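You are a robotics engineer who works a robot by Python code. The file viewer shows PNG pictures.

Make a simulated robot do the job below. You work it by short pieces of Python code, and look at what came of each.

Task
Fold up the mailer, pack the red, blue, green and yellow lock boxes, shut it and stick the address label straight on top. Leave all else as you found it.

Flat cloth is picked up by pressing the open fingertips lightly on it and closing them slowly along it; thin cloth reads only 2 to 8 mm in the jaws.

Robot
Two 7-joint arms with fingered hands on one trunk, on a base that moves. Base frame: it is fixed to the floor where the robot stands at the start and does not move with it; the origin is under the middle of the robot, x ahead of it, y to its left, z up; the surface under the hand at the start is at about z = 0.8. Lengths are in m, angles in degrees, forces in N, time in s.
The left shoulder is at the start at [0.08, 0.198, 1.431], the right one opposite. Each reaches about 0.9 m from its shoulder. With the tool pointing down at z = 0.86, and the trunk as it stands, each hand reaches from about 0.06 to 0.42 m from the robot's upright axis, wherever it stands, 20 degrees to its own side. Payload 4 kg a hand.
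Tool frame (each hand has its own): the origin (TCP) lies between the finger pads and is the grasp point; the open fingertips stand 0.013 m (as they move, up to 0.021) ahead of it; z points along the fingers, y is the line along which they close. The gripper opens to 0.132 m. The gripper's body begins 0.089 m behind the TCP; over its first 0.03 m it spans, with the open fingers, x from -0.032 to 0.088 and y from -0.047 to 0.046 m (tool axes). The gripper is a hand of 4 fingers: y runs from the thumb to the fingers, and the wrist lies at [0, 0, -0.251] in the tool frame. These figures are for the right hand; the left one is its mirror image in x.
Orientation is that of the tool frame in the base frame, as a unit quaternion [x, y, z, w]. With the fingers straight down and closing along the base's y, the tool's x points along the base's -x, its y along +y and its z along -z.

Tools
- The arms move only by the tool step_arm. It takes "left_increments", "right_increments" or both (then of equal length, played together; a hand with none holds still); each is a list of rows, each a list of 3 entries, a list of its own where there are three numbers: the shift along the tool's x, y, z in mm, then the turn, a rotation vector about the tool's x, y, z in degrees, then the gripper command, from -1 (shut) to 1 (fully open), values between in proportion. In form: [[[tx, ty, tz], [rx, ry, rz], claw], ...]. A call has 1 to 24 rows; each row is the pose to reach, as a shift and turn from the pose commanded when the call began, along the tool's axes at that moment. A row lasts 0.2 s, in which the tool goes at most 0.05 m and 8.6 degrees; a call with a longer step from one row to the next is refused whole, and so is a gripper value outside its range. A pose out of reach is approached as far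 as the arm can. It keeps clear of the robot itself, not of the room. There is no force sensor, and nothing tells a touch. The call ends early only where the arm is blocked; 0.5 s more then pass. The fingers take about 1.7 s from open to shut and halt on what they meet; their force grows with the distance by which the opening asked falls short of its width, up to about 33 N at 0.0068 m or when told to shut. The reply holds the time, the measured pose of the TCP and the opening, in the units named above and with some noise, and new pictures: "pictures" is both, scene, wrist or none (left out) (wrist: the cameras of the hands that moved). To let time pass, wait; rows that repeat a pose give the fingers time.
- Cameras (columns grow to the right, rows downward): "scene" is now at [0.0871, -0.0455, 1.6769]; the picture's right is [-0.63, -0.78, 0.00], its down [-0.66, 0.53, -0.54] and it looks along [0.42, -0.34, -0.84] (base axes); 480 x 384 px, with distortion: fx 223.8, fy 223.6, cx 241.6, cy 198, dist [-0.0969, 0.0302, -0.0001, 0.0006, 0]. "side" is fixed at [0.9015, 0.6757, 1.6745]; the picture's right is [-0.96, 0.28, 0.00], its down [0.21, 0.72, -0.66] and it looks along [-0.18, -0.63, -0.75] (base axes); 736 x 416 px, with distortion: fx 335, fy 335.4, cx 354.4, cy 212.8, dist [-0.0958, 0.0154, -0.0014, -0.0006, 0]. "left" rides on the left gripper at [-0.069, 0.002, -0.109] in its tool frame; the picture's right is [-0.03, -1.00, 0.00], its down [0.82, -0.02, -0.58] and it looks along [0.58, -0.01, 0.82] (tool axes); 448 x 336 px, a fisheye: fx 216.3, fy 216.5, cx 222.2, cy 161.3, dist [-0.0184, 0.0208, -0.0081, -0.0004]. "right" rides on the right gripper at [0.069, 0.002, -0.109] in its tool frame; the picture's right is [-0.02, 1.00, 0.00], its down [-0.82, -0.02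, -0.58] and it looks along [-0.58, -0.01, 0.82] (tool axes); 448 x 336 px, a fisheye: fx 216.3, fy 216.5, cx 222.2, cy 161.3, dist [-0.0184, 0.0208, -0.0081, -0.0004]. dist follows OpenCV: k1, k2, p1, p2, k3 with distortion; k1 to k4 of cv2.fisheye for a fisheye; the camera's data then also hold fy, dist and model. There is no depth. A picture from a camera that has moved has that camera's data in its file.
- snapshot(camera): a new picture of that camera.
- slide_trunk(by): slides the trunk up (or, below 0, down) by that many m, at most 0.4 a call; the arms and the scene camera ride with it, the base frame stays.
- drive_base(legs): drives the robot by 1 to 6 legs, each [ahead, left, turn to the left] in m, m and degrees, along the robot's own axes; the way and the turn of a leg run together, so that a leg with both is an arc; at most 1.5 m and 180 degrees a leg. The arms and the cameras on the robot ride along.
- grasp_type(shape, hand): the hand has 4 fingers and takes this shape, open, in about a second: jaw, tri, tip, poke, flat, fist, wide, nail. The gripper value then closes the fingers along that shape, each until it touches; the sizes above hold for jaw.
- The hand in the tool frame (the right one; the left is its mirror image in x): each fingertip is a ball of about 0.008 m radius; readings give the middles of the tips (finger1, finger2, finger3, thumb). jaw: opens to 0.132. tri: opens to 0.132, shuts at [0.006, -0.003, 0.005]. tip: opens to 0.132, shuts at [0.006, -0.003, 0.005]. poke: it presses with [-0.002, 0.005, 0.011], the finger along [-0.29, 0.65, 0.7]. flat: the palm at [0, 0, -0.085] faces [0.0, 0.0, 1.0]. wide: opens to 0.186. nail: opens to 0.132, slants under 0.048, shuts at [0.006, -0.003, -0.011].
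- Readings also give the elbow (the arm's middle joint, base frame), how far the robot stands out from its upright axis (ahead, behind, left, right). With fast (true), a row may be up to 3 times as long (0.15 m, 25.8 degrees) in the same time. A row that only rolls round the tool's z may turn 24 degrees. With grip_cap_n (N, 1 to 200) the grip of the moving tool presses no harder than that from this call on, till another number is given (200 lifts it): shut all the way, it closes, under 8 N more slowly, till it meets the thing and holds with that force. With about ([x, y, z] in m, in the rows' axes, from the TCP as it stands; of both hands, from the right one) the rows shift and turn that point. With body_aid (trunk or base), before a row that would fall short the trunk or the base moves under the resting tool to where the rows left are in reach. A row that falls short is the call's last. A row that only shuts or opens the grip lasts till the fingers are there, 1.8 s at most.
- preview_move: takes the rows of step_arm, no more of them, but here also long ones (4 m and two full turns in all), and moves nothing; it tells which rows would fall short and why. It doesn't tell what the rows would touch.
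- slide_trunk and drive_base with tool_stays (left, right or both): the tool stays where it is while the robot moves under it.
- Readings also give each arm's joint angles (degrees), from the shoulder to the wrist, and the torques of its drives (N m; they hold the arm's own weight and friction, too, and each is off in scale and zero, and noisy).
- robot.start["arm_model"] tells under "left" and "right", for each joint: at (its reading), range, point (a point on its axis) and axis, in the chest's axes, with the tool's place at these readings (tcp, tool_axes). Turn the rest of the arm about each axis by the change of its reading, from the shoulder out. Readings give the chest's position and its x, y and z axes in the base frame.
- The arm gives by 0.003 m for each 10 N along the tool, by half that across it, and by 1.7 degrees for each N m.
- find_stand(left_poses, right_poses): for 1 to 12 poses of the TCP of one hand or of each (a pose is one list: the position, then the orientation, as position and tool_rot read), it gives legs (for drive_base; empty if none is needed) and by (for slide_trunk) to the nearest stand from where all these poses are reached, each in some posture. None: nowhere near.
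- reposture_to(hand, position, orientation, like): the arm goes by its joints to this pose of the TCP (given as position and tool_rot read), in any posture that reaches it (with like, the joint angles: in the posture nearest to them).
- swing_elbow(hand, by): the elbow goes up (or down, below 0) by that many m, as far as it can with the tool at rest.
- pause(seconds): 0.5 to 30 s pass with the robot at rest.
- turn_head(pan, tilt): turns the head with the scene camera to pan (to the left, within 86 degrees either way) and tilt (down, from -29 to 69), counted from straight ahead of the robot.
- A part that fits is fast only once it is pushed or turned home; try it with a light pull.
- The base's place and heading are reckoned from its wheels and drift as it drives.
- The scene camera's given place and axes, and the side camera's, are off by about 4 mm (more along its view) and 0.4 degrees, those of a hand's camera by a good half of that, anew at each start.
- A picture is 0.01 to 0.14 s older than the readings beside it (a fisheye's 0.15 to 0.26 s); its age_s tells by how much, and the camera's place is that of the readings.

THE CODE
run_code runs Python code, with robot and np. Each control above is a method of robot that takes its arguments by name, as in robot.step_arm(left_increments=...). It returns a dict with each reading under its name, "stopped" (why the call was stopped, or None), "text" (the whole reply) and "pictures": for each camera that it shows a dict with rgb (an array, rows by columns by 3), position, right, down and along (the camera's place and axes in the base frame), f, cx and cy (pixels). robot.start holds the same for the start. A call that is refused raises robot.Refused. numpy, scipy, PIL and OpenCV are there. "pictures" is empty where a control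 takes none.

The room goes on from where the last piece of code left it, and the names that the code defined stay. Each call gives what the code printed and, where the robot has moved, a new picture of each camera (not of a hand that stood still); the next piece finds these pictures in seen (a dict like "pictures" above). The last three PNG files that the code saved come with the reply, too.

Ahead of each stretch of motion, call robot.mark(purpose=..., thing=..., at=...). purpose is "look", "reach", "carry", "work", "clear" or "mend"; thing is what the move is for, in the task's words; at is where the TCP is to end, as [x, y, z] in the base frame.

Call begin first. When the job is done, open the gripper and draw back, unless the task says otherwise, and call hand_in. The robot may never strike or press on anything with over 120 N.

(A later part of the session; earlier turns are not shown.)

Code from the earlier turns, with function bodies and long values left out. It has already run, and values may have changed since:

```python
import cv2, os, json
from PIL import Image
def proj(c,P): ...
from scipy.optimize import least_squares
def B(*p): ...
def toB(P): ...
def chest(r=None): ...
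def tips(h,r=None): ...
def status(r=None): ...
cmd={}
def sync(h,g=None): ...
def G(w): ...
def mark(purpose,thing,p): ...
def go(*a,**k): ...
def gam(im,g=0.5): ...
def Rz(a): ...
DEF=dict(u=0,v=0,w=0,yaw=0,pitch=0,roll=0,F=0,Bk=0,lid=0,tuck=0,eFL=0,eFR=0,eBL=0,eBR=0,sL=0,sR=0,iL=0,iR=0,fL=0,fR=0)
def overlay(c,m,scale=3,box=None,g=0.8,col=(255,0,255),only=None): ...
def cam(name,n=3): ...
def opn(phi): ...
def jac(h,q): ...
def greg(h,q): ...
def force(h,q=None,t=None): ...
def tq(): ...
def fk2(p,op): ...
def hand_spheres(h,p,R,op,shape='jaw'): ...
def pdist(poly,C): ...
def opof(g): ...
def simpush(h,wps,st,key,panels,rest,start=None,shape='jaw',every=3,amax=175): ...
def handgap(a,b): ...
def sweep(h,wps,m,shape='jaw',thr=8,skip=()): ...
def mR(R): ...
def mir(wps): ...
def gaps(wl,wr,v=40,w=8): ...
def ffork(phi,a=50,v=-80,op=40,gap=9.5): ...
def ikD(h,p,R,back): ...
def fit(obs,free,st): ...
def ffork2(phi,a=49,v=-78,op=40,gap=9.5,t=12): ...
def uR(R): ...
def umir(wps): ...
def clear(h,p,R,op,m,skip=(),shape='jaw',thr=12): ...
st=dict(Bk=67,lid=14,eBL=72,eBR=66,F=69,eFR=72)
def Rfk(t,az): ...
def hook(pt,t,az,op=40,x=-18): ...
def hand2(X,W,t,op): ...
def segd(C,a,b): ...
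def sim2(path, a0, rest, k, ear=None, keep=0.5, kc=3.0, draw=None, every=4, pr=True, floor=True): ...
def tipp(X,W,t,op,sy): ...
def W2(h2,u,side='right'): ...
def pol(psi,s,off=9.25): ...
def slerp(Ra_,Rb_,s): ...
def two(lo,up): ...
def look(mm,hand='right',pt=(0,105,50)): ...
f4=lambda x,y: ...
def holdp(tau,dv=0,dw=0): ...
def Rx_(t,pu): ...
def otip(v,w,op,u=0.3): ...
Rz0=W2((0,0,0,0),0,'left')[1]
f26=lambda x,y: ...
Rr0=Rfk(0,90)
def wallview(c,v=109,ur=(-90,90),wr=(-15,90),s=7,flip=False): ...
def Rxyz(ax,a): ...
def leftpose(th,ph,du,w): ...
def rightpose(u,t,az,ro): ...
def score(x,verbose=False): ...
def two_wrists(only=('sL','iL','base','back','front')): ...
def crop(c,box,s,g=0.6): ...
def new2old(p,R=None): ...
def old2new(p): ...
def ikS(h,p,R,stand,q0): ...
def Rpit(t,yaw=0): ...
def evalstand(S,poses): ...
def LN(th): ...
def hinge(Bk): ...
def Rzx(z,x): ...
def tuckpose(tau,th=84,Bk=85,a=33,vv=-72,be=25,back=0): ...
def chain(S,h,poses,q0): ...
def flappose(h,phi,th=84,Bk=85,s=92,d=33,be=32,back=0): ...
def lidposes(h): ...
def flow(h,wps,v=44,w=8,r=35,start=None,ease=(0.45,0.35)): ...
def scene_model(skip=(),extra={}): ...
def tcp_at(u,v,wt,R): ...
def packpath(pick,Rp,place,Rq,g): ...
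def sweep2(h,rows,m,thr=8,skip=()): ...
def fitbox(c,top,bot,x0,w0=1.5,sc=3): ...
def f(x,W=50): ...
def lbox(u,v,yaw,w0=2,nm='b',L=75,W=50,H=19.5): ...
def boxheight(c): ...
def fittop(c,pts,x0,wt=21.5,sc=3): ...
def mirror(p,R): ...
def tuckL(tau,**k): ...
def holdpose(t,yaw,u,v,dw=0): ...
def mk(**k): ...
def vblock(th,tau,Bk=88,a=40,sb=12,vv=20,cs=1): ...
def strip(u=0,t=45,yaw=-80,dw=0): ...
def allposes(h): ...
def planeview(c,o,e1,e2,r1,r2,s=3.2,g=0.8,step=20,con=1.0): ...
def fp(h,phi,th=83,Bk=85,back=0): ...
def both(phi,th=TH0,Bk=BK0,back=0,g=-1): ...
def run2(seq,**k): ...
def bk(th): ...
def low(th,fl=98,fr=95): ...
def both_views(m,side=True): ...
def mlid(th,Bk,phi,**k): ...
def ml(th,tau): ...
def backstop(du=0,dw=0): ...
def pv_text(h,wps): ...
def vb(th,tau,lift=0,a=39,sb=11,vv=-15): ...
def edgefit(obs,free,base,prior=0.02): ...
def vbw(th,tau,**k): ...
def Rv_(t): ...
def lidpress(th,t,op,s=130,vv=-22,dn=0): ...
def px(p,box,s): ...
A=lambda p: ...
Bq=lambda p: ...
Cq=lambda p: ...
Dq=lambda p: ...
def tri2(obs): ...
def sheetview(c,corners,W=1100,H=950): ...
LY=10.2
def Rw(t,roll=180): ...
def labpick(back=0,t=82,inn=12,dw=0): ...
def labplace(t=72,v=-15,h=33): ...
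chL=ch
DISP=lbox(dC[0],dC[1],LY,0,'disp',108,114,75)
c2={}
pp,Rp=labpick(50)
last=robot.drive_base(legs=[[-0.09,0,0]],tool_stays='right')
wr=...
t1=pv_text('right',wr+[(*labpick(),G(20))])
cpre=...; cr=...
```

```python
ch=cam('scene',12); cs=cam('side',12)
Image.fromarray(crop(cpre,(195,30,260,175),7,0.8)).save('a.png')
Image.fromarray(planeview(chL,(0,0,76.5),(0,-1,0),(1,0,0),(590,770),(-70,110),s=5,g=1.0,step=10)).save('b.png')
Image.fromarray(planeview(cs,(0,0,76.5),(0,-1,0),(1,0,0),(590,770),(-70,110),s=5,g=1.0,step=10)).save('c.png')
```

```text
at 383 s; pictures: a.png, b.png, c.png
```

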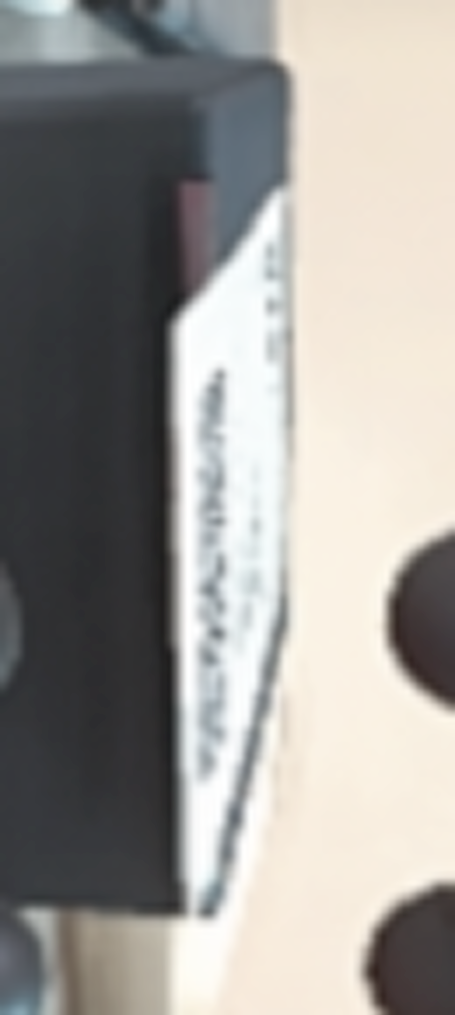

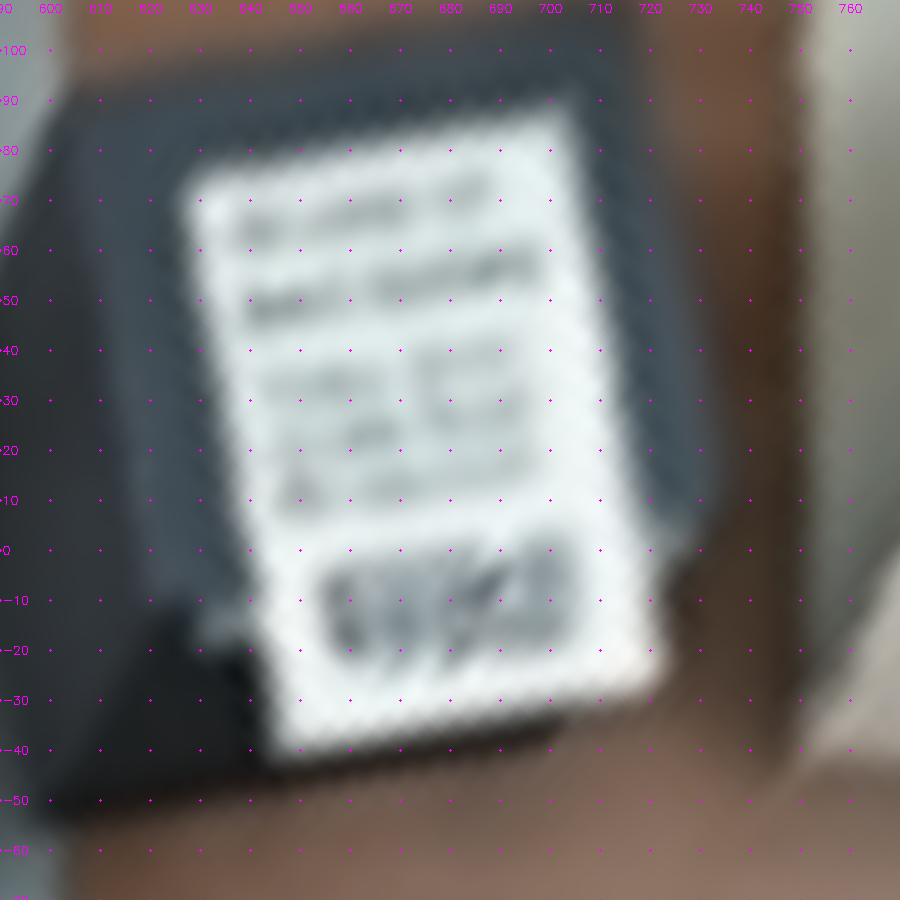

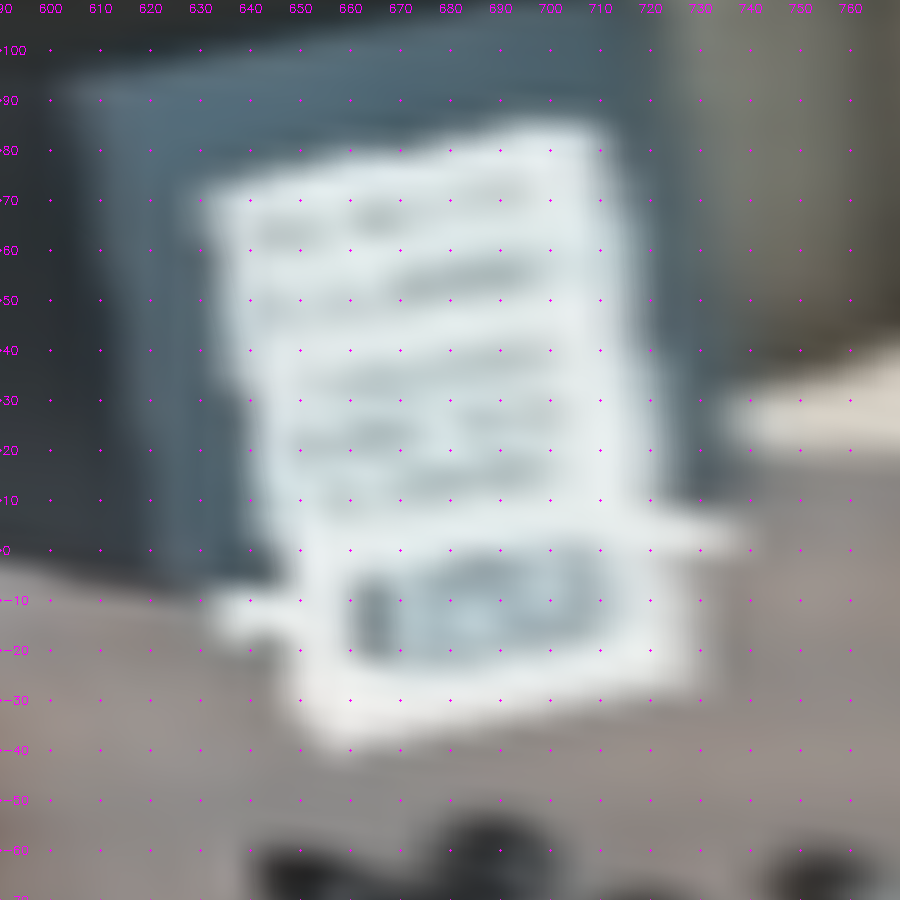

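```python
def labcorners(u,v,w,a,Ll=112,Wl=74): return np.array([[0,Wl/2,0],[Ll,Wl/2,0],[Ll,-Wl/2,0],[0,-Wl/2,0]])@Rz(a).T+[u,v,w]
pts=np.array([px(p,(195,30),7) for p in ((173,322),(286,185),(283,590),(187,905))])
def f(x): return np.r_[(proj(cpre,B(labcorners(*x)))-pts).ravel(),(x[3]-9.7)*2,(x[0]+33)*0.4,(x[1]+687)*0.3]
r=least_squares(f,[-33,-687,76,9.7]); print(r.x.round(1),r.fun.round(1))
LABC=r.x[:3].copy(); LY=r.x[3]
p,R=labpick(t=85,inn=11); C,rr,n=hand_spheres('right',p,R,14)
loc=(C-LABC)@Rz(LY); print('reach past edge',(loc[:,0]+rr).max().round(1),'lowest',(C[:,2]-rr).min().round(1))
```

```text
[ -32.1 -690.    76.8    9.6] [ 0.7 -0.8 -1.6  0.8 -1.  -1.3  0.9  1.1 -0.2  0.4 -0.9]
reach past edge 20.3 lowest 27.3
at 383 s; pictures: none, as the robot has not moved
```

```python
LABC[1]=-689
def lp(back,g): 
    p,R=labpick(back,t=87,inn=11); return p+[-0.5,-0.5,-0.3],R,g
go(right=[(labpick(34,t=84)[0]+[0,0,-0.5],labpick(t=84)[1],G(26)),lp(14,G(20)),lp(3,G(16)),lp(0,G(14))],v=50)
cr=cam('right',4); Image.fromarray(crop(cr,(150,20,310,220),5,0.8)).save('a.png')
print(tips('right').round(1),force('right'))
```

```text
right cmd [ -26.6 -688.5   76.8] err [ 0.7 -0.5  1.7] [-0.4  0.2  0.4] w 0.0132 q [35.0, -5.8, 33.9, 51.1, 110.5, -52.7, -88.7]
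[[ -23.3 -670.5   92.4]
 [ -17.  -706.1   92. ]
 [ -18.6 -707.3   64. ]
 [ -25.2 -670.9   63.3]] (array([-3.5,  0.4, -2.3]), array([ 0.13, -0.27, -0.13]))
at 385 s; pictures: scene, right, side, a.png
```

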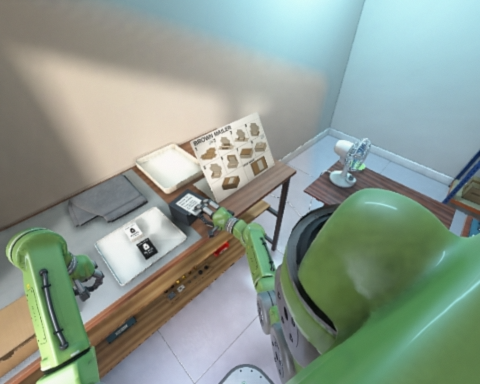

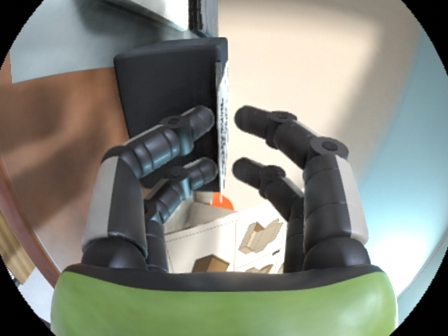

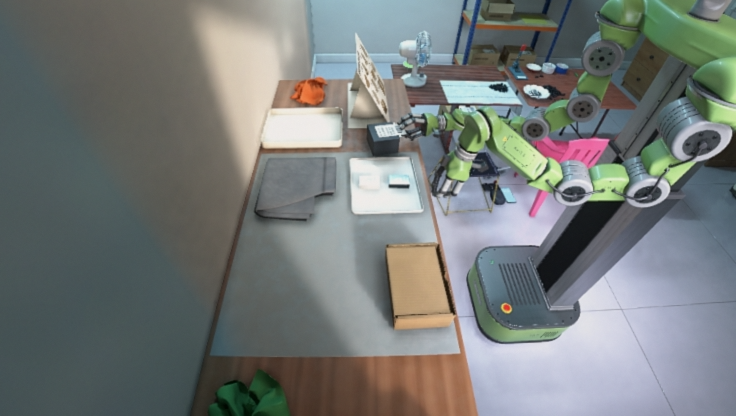

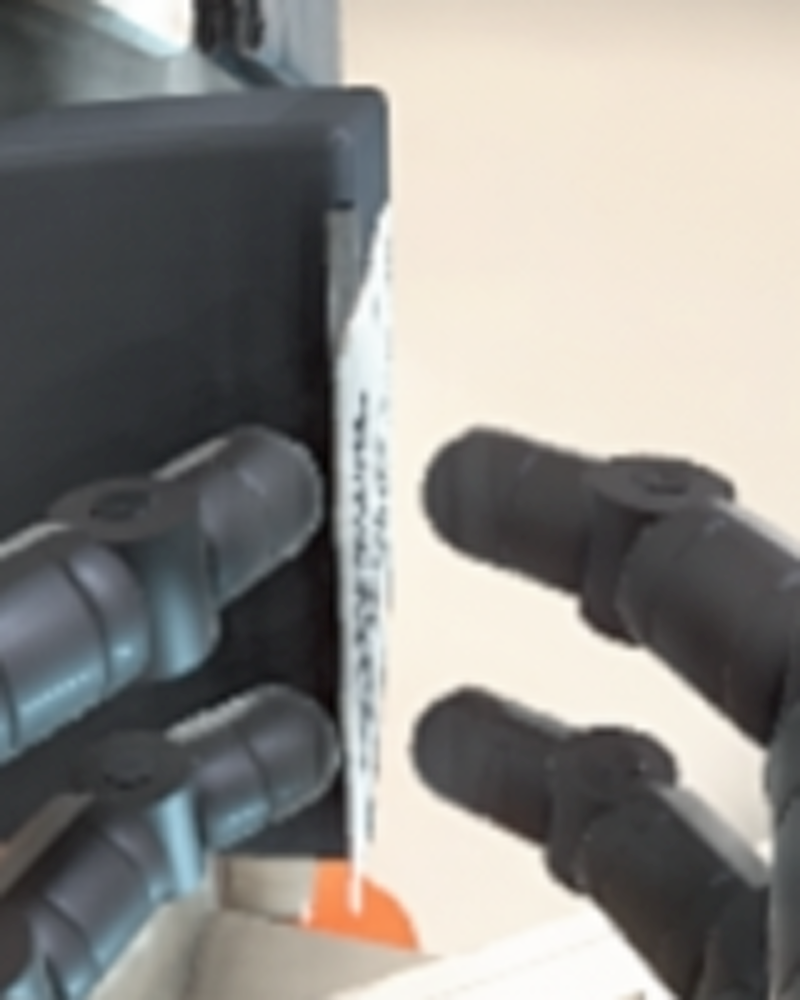

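```python
pts2=np.array([px(p,(150,20),5) for p in ((338,352),(392,200),(355,912))])
def f(x): return np.r_[(proj(cr,B(labcorners(*x[:4],112,x[4])))[[0,1,3]]-pts2).ravel(),(proj(cpre,B(labcorners(*x[:4],112,x[4])))-pts)[:3].ravel()*0.5,(x[3]-9.7)*0.5,(x[4]-74)*0.5]
r=least_squares(f,[-33,-687,76,9.7,74]); print(r.x.round(1),r.fun.round(1))
print(((tips('right')-r.x[:3])@Rz(r.x[3])).round(1))
Image.fromarray(crop(cam('side',8),(360,108,440,160),14,0.9)).save('c.png')
```

```text
[ -34.6 -688.9   76.7    9.2   74.6] [ 0.6  0.4 -1.5  0.1  0.7  0.   0.  -1.4 -0.9  0.1 -0.6 -0.5 -0.3  0.3]
[[ 14.   16.4  15.7]
 [ 14.6 -19.8  15.3]
 [ 12.8 -20.7 -12.7]
 [ 12.2  16.3 -13.4]]
at 385 s; pictures: c.png
```

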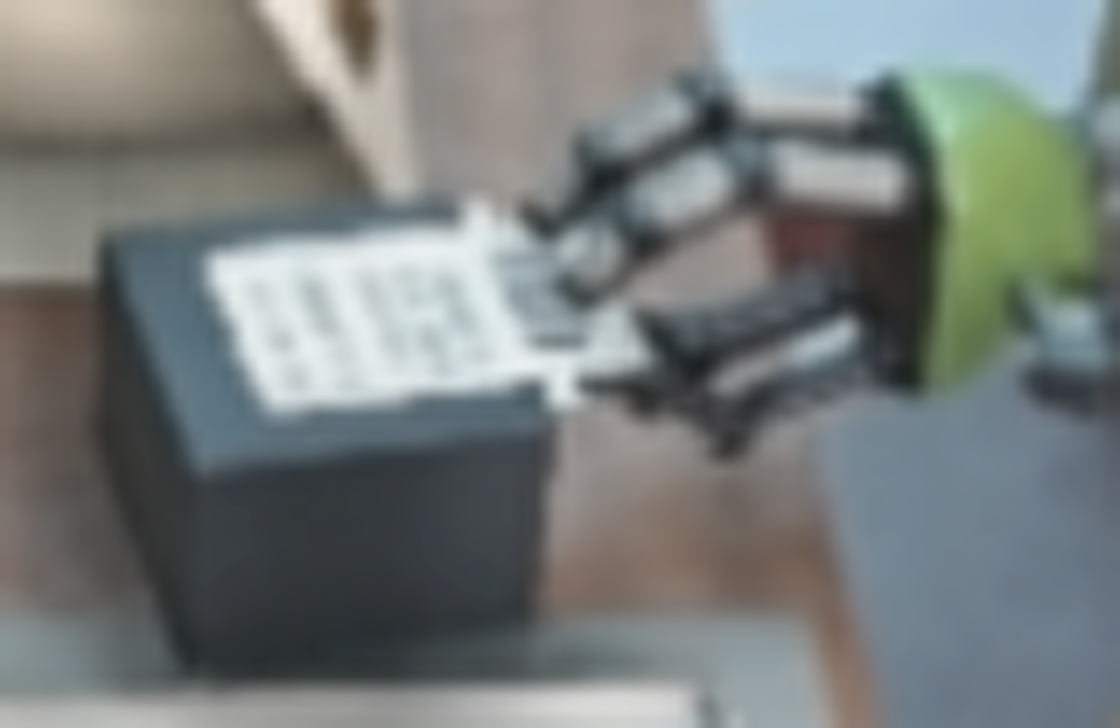

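```python
p0,R0=cmd['right'][0]+[0,0,-1.5],cmd['right'][1]
go(right=[(p0,R0,G(10)),(p0,R0,-1)],grip_cap_n=20)
print(tips('right').round(1),force('right'))
bk_=Rz(LY)@np.array([-1,0,0.])
mark('carry','address label (peel it off the dispenser)',p0+bk_*10+[0,0,25])
go(right=[(p0+bk_*0.5+[0,0,4],R0,-1),(p0+bk_*1.5+[0,0,10],R0,-1),(p0+bk_*3+[0,0,17],R0,-1),(p0+bk_*5+[0,0,24],R0,-1)],v=50)
print(tips('right').round(1),force('right'))
Image.fromarray(crop(cam('right',4),(130,10,310,230),4.5,0.8)).save('a.png')
Image.fromarray(crop(cam('side',8),(360,100,440,160),14,0.9)).save('c.png')
```

```text
right cmd [ -26.6 -688.5   75.3] err [ 2.7 -0.8  0.8] [-0.4  0.3  0.2] w 0.0 q [34.9, -5.6, 33.7, 50.9, 110.6, -52.5, -89.1]
[[ -23.  -671.2   81.2]
 [ -16.8 -706.4   81.2]
 [ -16.7 -707.    71. ]
 [ -23.6 -670.9   69.8]] (array([ 1.3, -0.5, -2.6]), array([ 0.12, -0.33, -0.  ]))
right cmd [ -31.6 -689.3   99.3] err [ 2.1 -0.8 -1. ] [-0.4  0.2  0.4] w 0.0 q [35.4, -9.1, 37.9, 54.2, 106.6, -52.7, -83.3]
[[ -28.6 -672.1  103.4]
 [ -22.3 -707.3  103.4]
 [ -22.2 -707.9   93.2]
 [ -29.2 -671.8   92. ]] (array([-0.7,  0.2, -2.7]), array([ 0.1 , -0.15, -0.11]))
at 387 s; pictures: scene, right, side, a.png, c.png
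```

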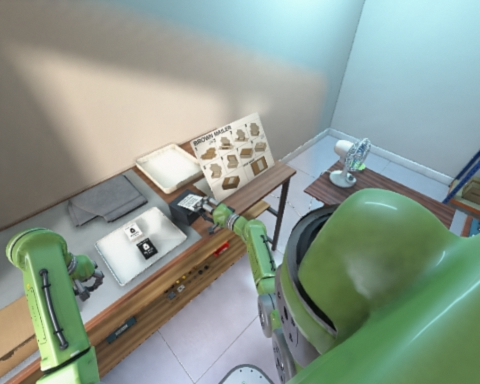

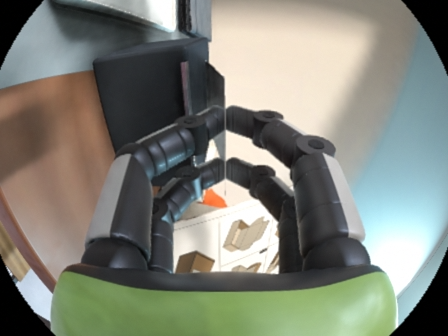

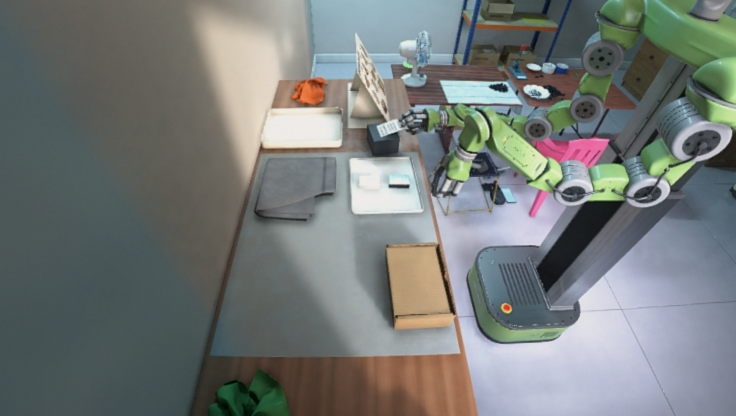

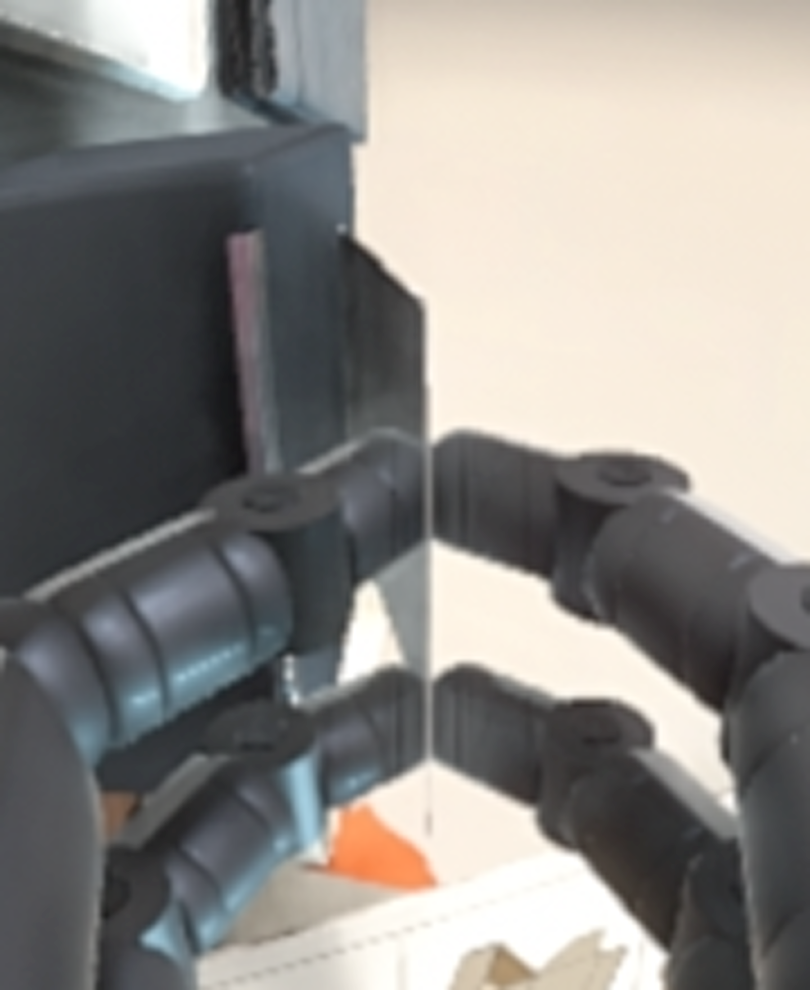

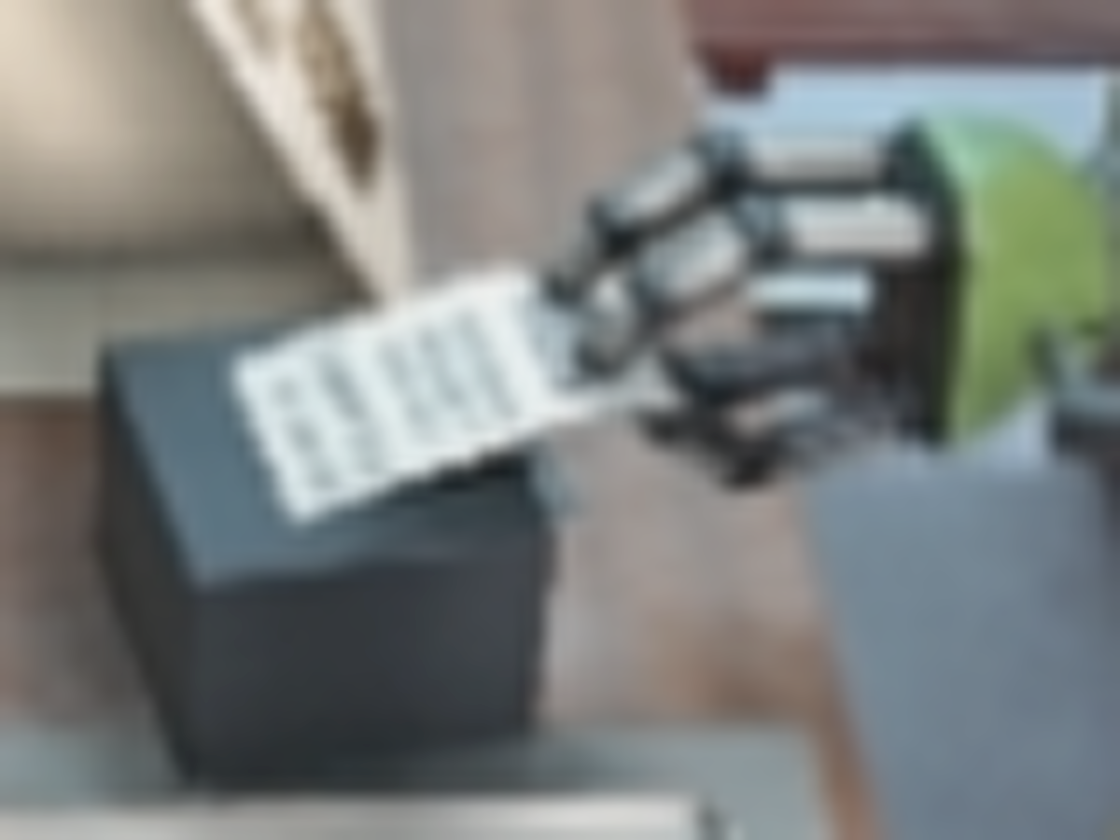

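```python
p1=cmd['right'][0].copy()
wr=flow('right',[(p1+bk_*8+[0,0,35],R0,-1,15),(p1+[-20,25,70],Rz(5)@Rw(87),-1)],v=25)
print(pv_text('right',wr))
go(right=wr,v=50)
print(tips('right').round(1),force('right'))
cr=cam('right',6); cs=cam('side',8); ch=cam('scene',8)
Image.fromarray(crop(cr,(130,10,310,230),4.5,0.8)).save('a.png')
Image.fromarray(crop(cs,(360,90,450,160),12,0.9)).save('c.png')
Image.fromarray(crop(ch,(155,170,245,250),12,0.9)).save('b.png')
```

```text
every row is in reach
right cmd [ -51.6 -664.3  169.3] err [ 0.3 -1.2 -0.4] [-0.1  0.   0.1] w 0.0 q [31.4, -25.6, 51.0, 68.1, 91.7, -43.2, -69.2]
[[ -48.9 -647.6  174.1]
 [ -45.6 -683.2  173.9]
 [ -45.5 -683.8  163.7]
 [ -49.4 -647.2  162.7]] (array([ 0.6, -0.1, -1. ]), array([ 0.01, -0.06,  0.04]))
at 389 s; pictures: scene, right, side, a.png, c.png, b.png
```

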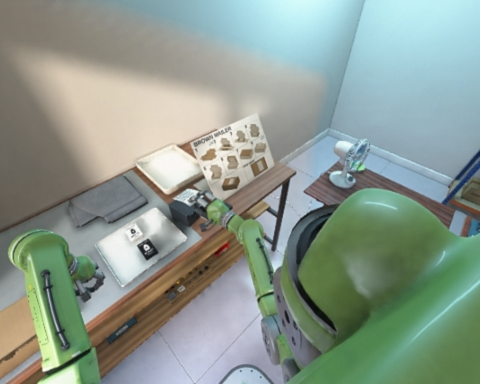

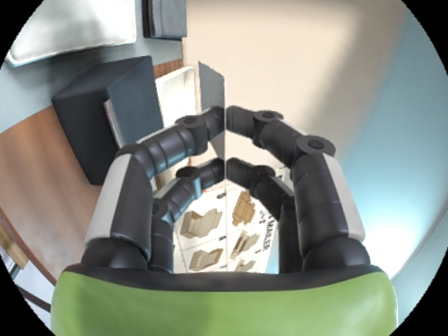

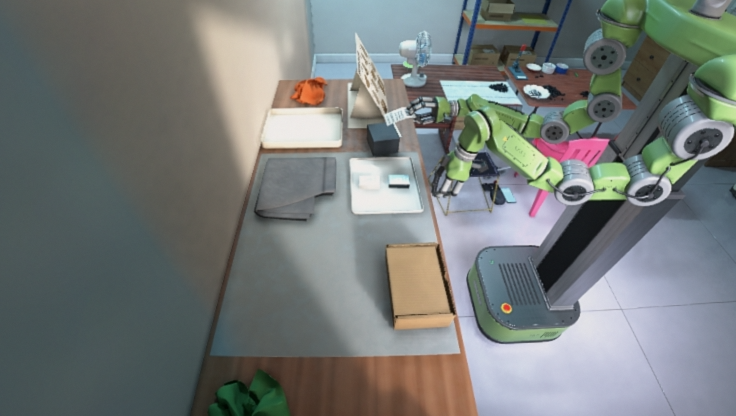

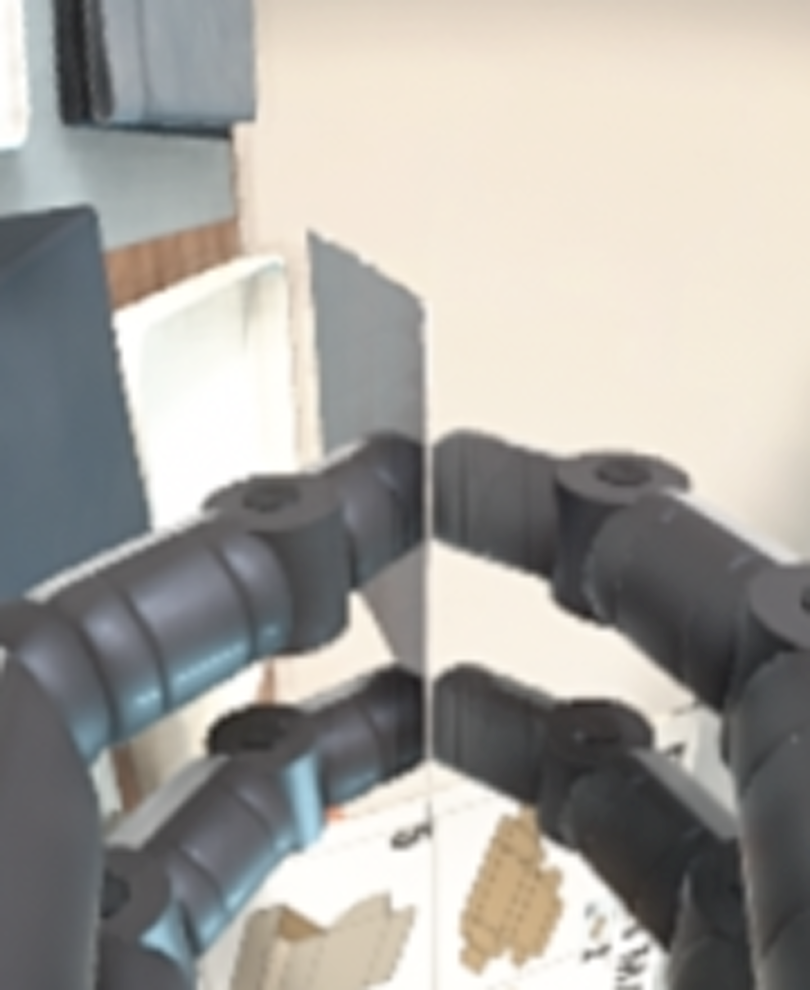

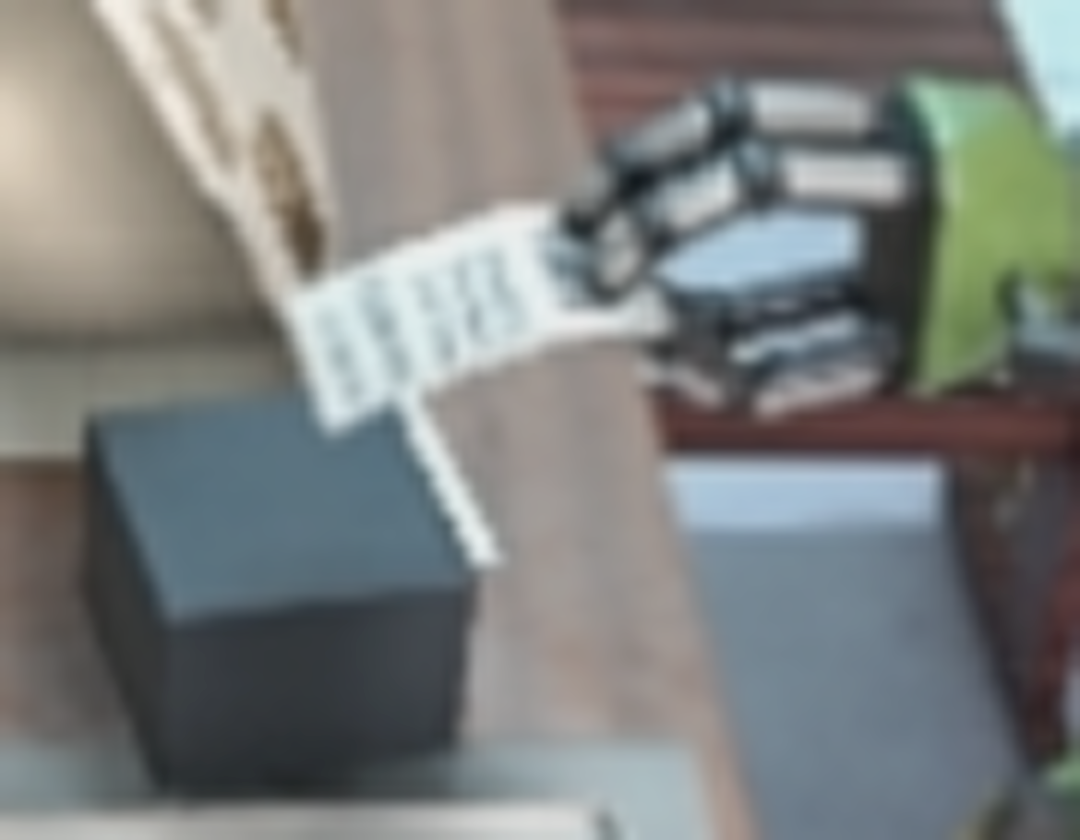

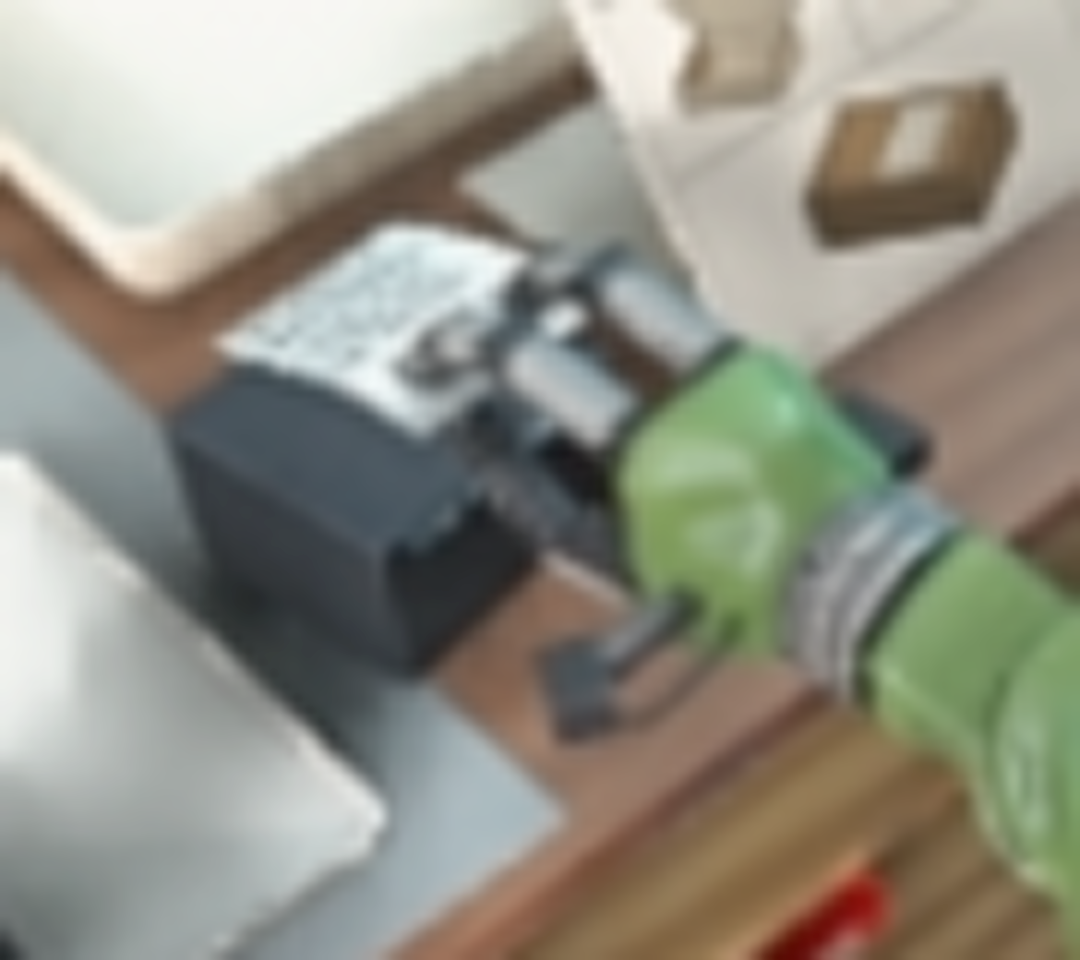

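```python
import inspect
status()
print(chest())
```

```text
t 389.1 stopped None chest z 1.289
left p [ -88.4 -247.4  150.1] z [ 0.243 -0.006 -0.97 ] y [-0.007 -1.     0.005] w 0.0 jaw q [-16.7, 4.8, 55.4, 60.7, 47.6, -136.7, -23.6] tq [-0.17, 13.22, 13.42, 6.83, -0.13, 0.0, 0.12]
right p [ -51.3 -665.5  168.9] z [ 0.995  0.089 -0.053] y [0.053 0.006 0.999] w 0.0 jaw q [31.4, -25.6, 51.0, 68.1, 91.7, -43.2, -69.2] tq [-0.25, 6.47, 11.34, 7.27, 0.5, 0.36, 0.08]
(array([-0.1289,  0.1526,  1.289 ]), array([[ 0.9644,  0.2644,  0.0018],
       [-0.2644,  0.9644, -0.0012],
       [-0.0021,  0.0007,  1.    ]]))
at 389 s; pictures: none, as the robot has not moved
```

```python
cs=cam('scene'); cd=cam('side'); cr=cam('right'); cl=cam('left')
from PIL import Image
Image.fromarray(cv2.resize(gam(cs['rgb'],0.8),None,fx=2,fy=2,interpolation=cv2.INTER_CUBIC)).save('a.png')
Image.fromarray(cv2.resize(gam(cd['rgb'],0.8),None,fx=2,fy=2,interpolation=cv2.INTER_CUBIC)).save('b.png')
Image.fromarray(np.hstack([cv2.resize(gam(cl['rgb'],0.8),None,fx=1.7,fy=1.7,interpolation=cv2.INTER_CUBIC),cv2.resize(gam(cr['rgb'],0.8),None,fx=1.7,fy=1.7,interpolation=cv2.INTER_CUBIC)])).save('c.png')
print(DEF, st)
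print(Rz0, Rr0)
```

```text
{'u': 0, 'v': 0, 'w': 0, 'yaw': 0, 'pitch': 0, 'roll': 0, 'F': 0, 'Bk': 0, 'lid': 0, 'tuck': 0, 'eFL': 0, 'eFR': 0, 'eBL': 0, 'eBR': 0, 'sL': 0, 'sR': 0, 'iL': 0, 'iR': 0, 'fL': 0, 'fR': 0} {'Bk': 85, 'lid': 55, 'eBL': 90, 'eBR': 90, 'F': 88, 'eFR': 90, 'sR': 90, 'iR': 180, 'eFL': 90, 'sL': 90, 'iL': 180, 'tuck': 54, 'fL': 88, 'fR': 88}
[[ 1.  0.  0.]
 [ 0. -1.  0.]
 [ 0.  0. -1.]] [[-1.  0.  0.]
 [ 0.  1.  0.]
 [ 0.  0. -1.]]
at 389 s; pictures: a.png, b.png, c.png
```

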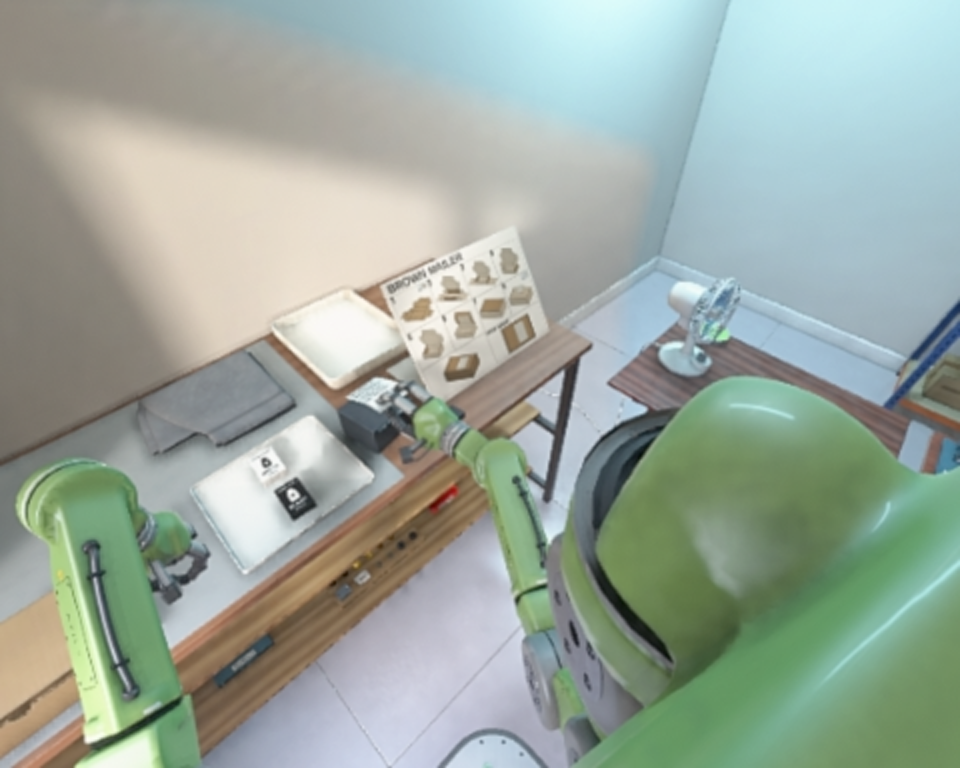

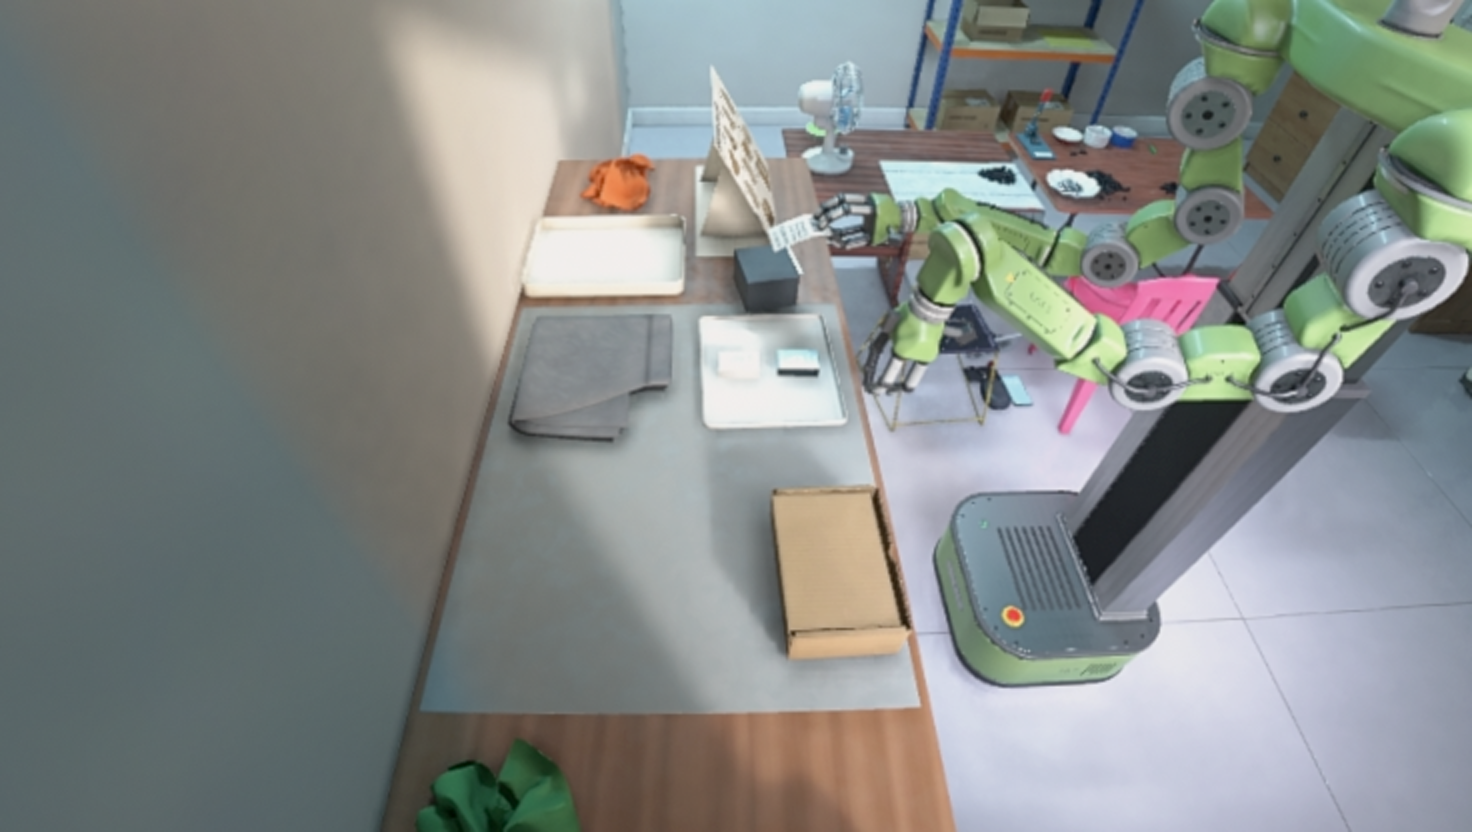

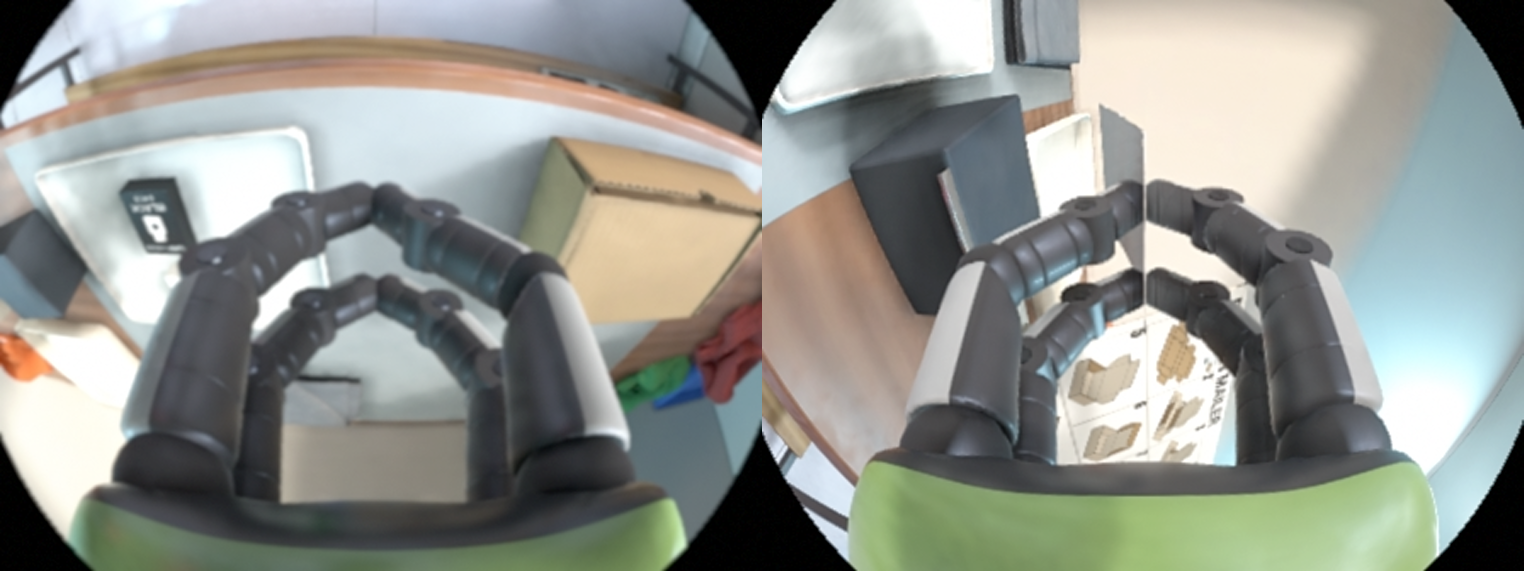

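```python
cs=cam('scene',8)
Image.fromarray(crop(cs,(180,105,290,205),9,1.0)).save('a.png')
for S in [(-575,-10,483,0),(-600,40,483,0),(-620,100,483,0),(-600,100,483,0)]:
    p,R=labplace(72,-18,33)
    d=np.array(S[:3])-np.array([-671.5,-313,483])
    q0=np.array([31.4,-25.6,51.0,68.1,91.7,-43.2,-69.2])
    chain(S,'right',[('now',cmd['right'][0]+d,cmd['right'][1]),('over',p+[0,0,50],R),('place',p,R),('back',p+[-60,0,30],R)],q0)
    chain(S,'left',[('now',cmd['left'][0]+d,cmd['left'][1]),('pin',[45,-18,75],Rxyz('y',-25)@Rz0),('near',[-40,-18,75],Rxyz('y',-14)@Rz0)],np.array([-16.7,4.8,55.4,60.7,47.6,-136.7,-23.6]))
```

```text
(-575, -10, 483, 0) right
   now [31, -26, 52, 68, 91, -43, -68]
   over [-42, -37, 53, 88, -38, -60, 72]
   place [-42, -34, 47, 83, -44, -55, 79]
   back [-51, -44, 49, 94, -43, -67, 84]
(-575, -10, 483, 0) left
   now [-17, 6, 56, 60, 48, -137, -23]
   pin [-25, 11, 37, 61, 23, -105, -33]
   near [-28, 0, 49, 63, 37, -125, -20]
(-600, 40, 483, 0) right
   now [31, -26, 52, 68, 91, -43, -68]
   over [-30, -43, 59, 85, -33, -49, 61]
   place [-30, -39, 52, 81, -41, -43, 68]
   back [-38, -50, 54, 93, -42, -53, 74]
(-600, 40, 483, 0) left
   now [-17, 6, 56, 60, 48, -137, -23]
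   pin [-29, 23, 31, 51, 19, -100, -31]
   near [-31, 12, 43, 54, 34, -120, -19]
(-620, 100, 483, 0) right
   now [31, -26, 52, 68, 91, -43, -68]
   over [-17, -48, 65, 81, -23, -37, 43]
   place [-17, -43, 57, 78, -31, -30, 49]
   back [-22, -56, 58, 92, -34, -36, 55]
(-620, 100, 483, 0) left
   now [-17, 6, 56, 60, 48, -137, -23]
   pin [-33, 39, 20, 38, 13, -92, -29]
   near [-36, 26, 34, 43, 29, -113, -18]
(-600, 100, 483, 0) right
   now [31, -26, 52, 68, 91, -43, -68]
   over [-18, -49, 61, 88, -23, -38, 45]
   place [-18, -45, 53, 84, -32, -32, 51]
   back [-24, -57, 54, 98, -35, -38, 58]
(-600, 100, 483, 0) left
   now [-17, 6, 56, 60, 48, -137, -23]
   pin [-35, 33, 25, 43, 15, -95, -27]
   near [-37, 21, 38, 47, 30, -116, -16]
at 389 s; pictures: a.png
```

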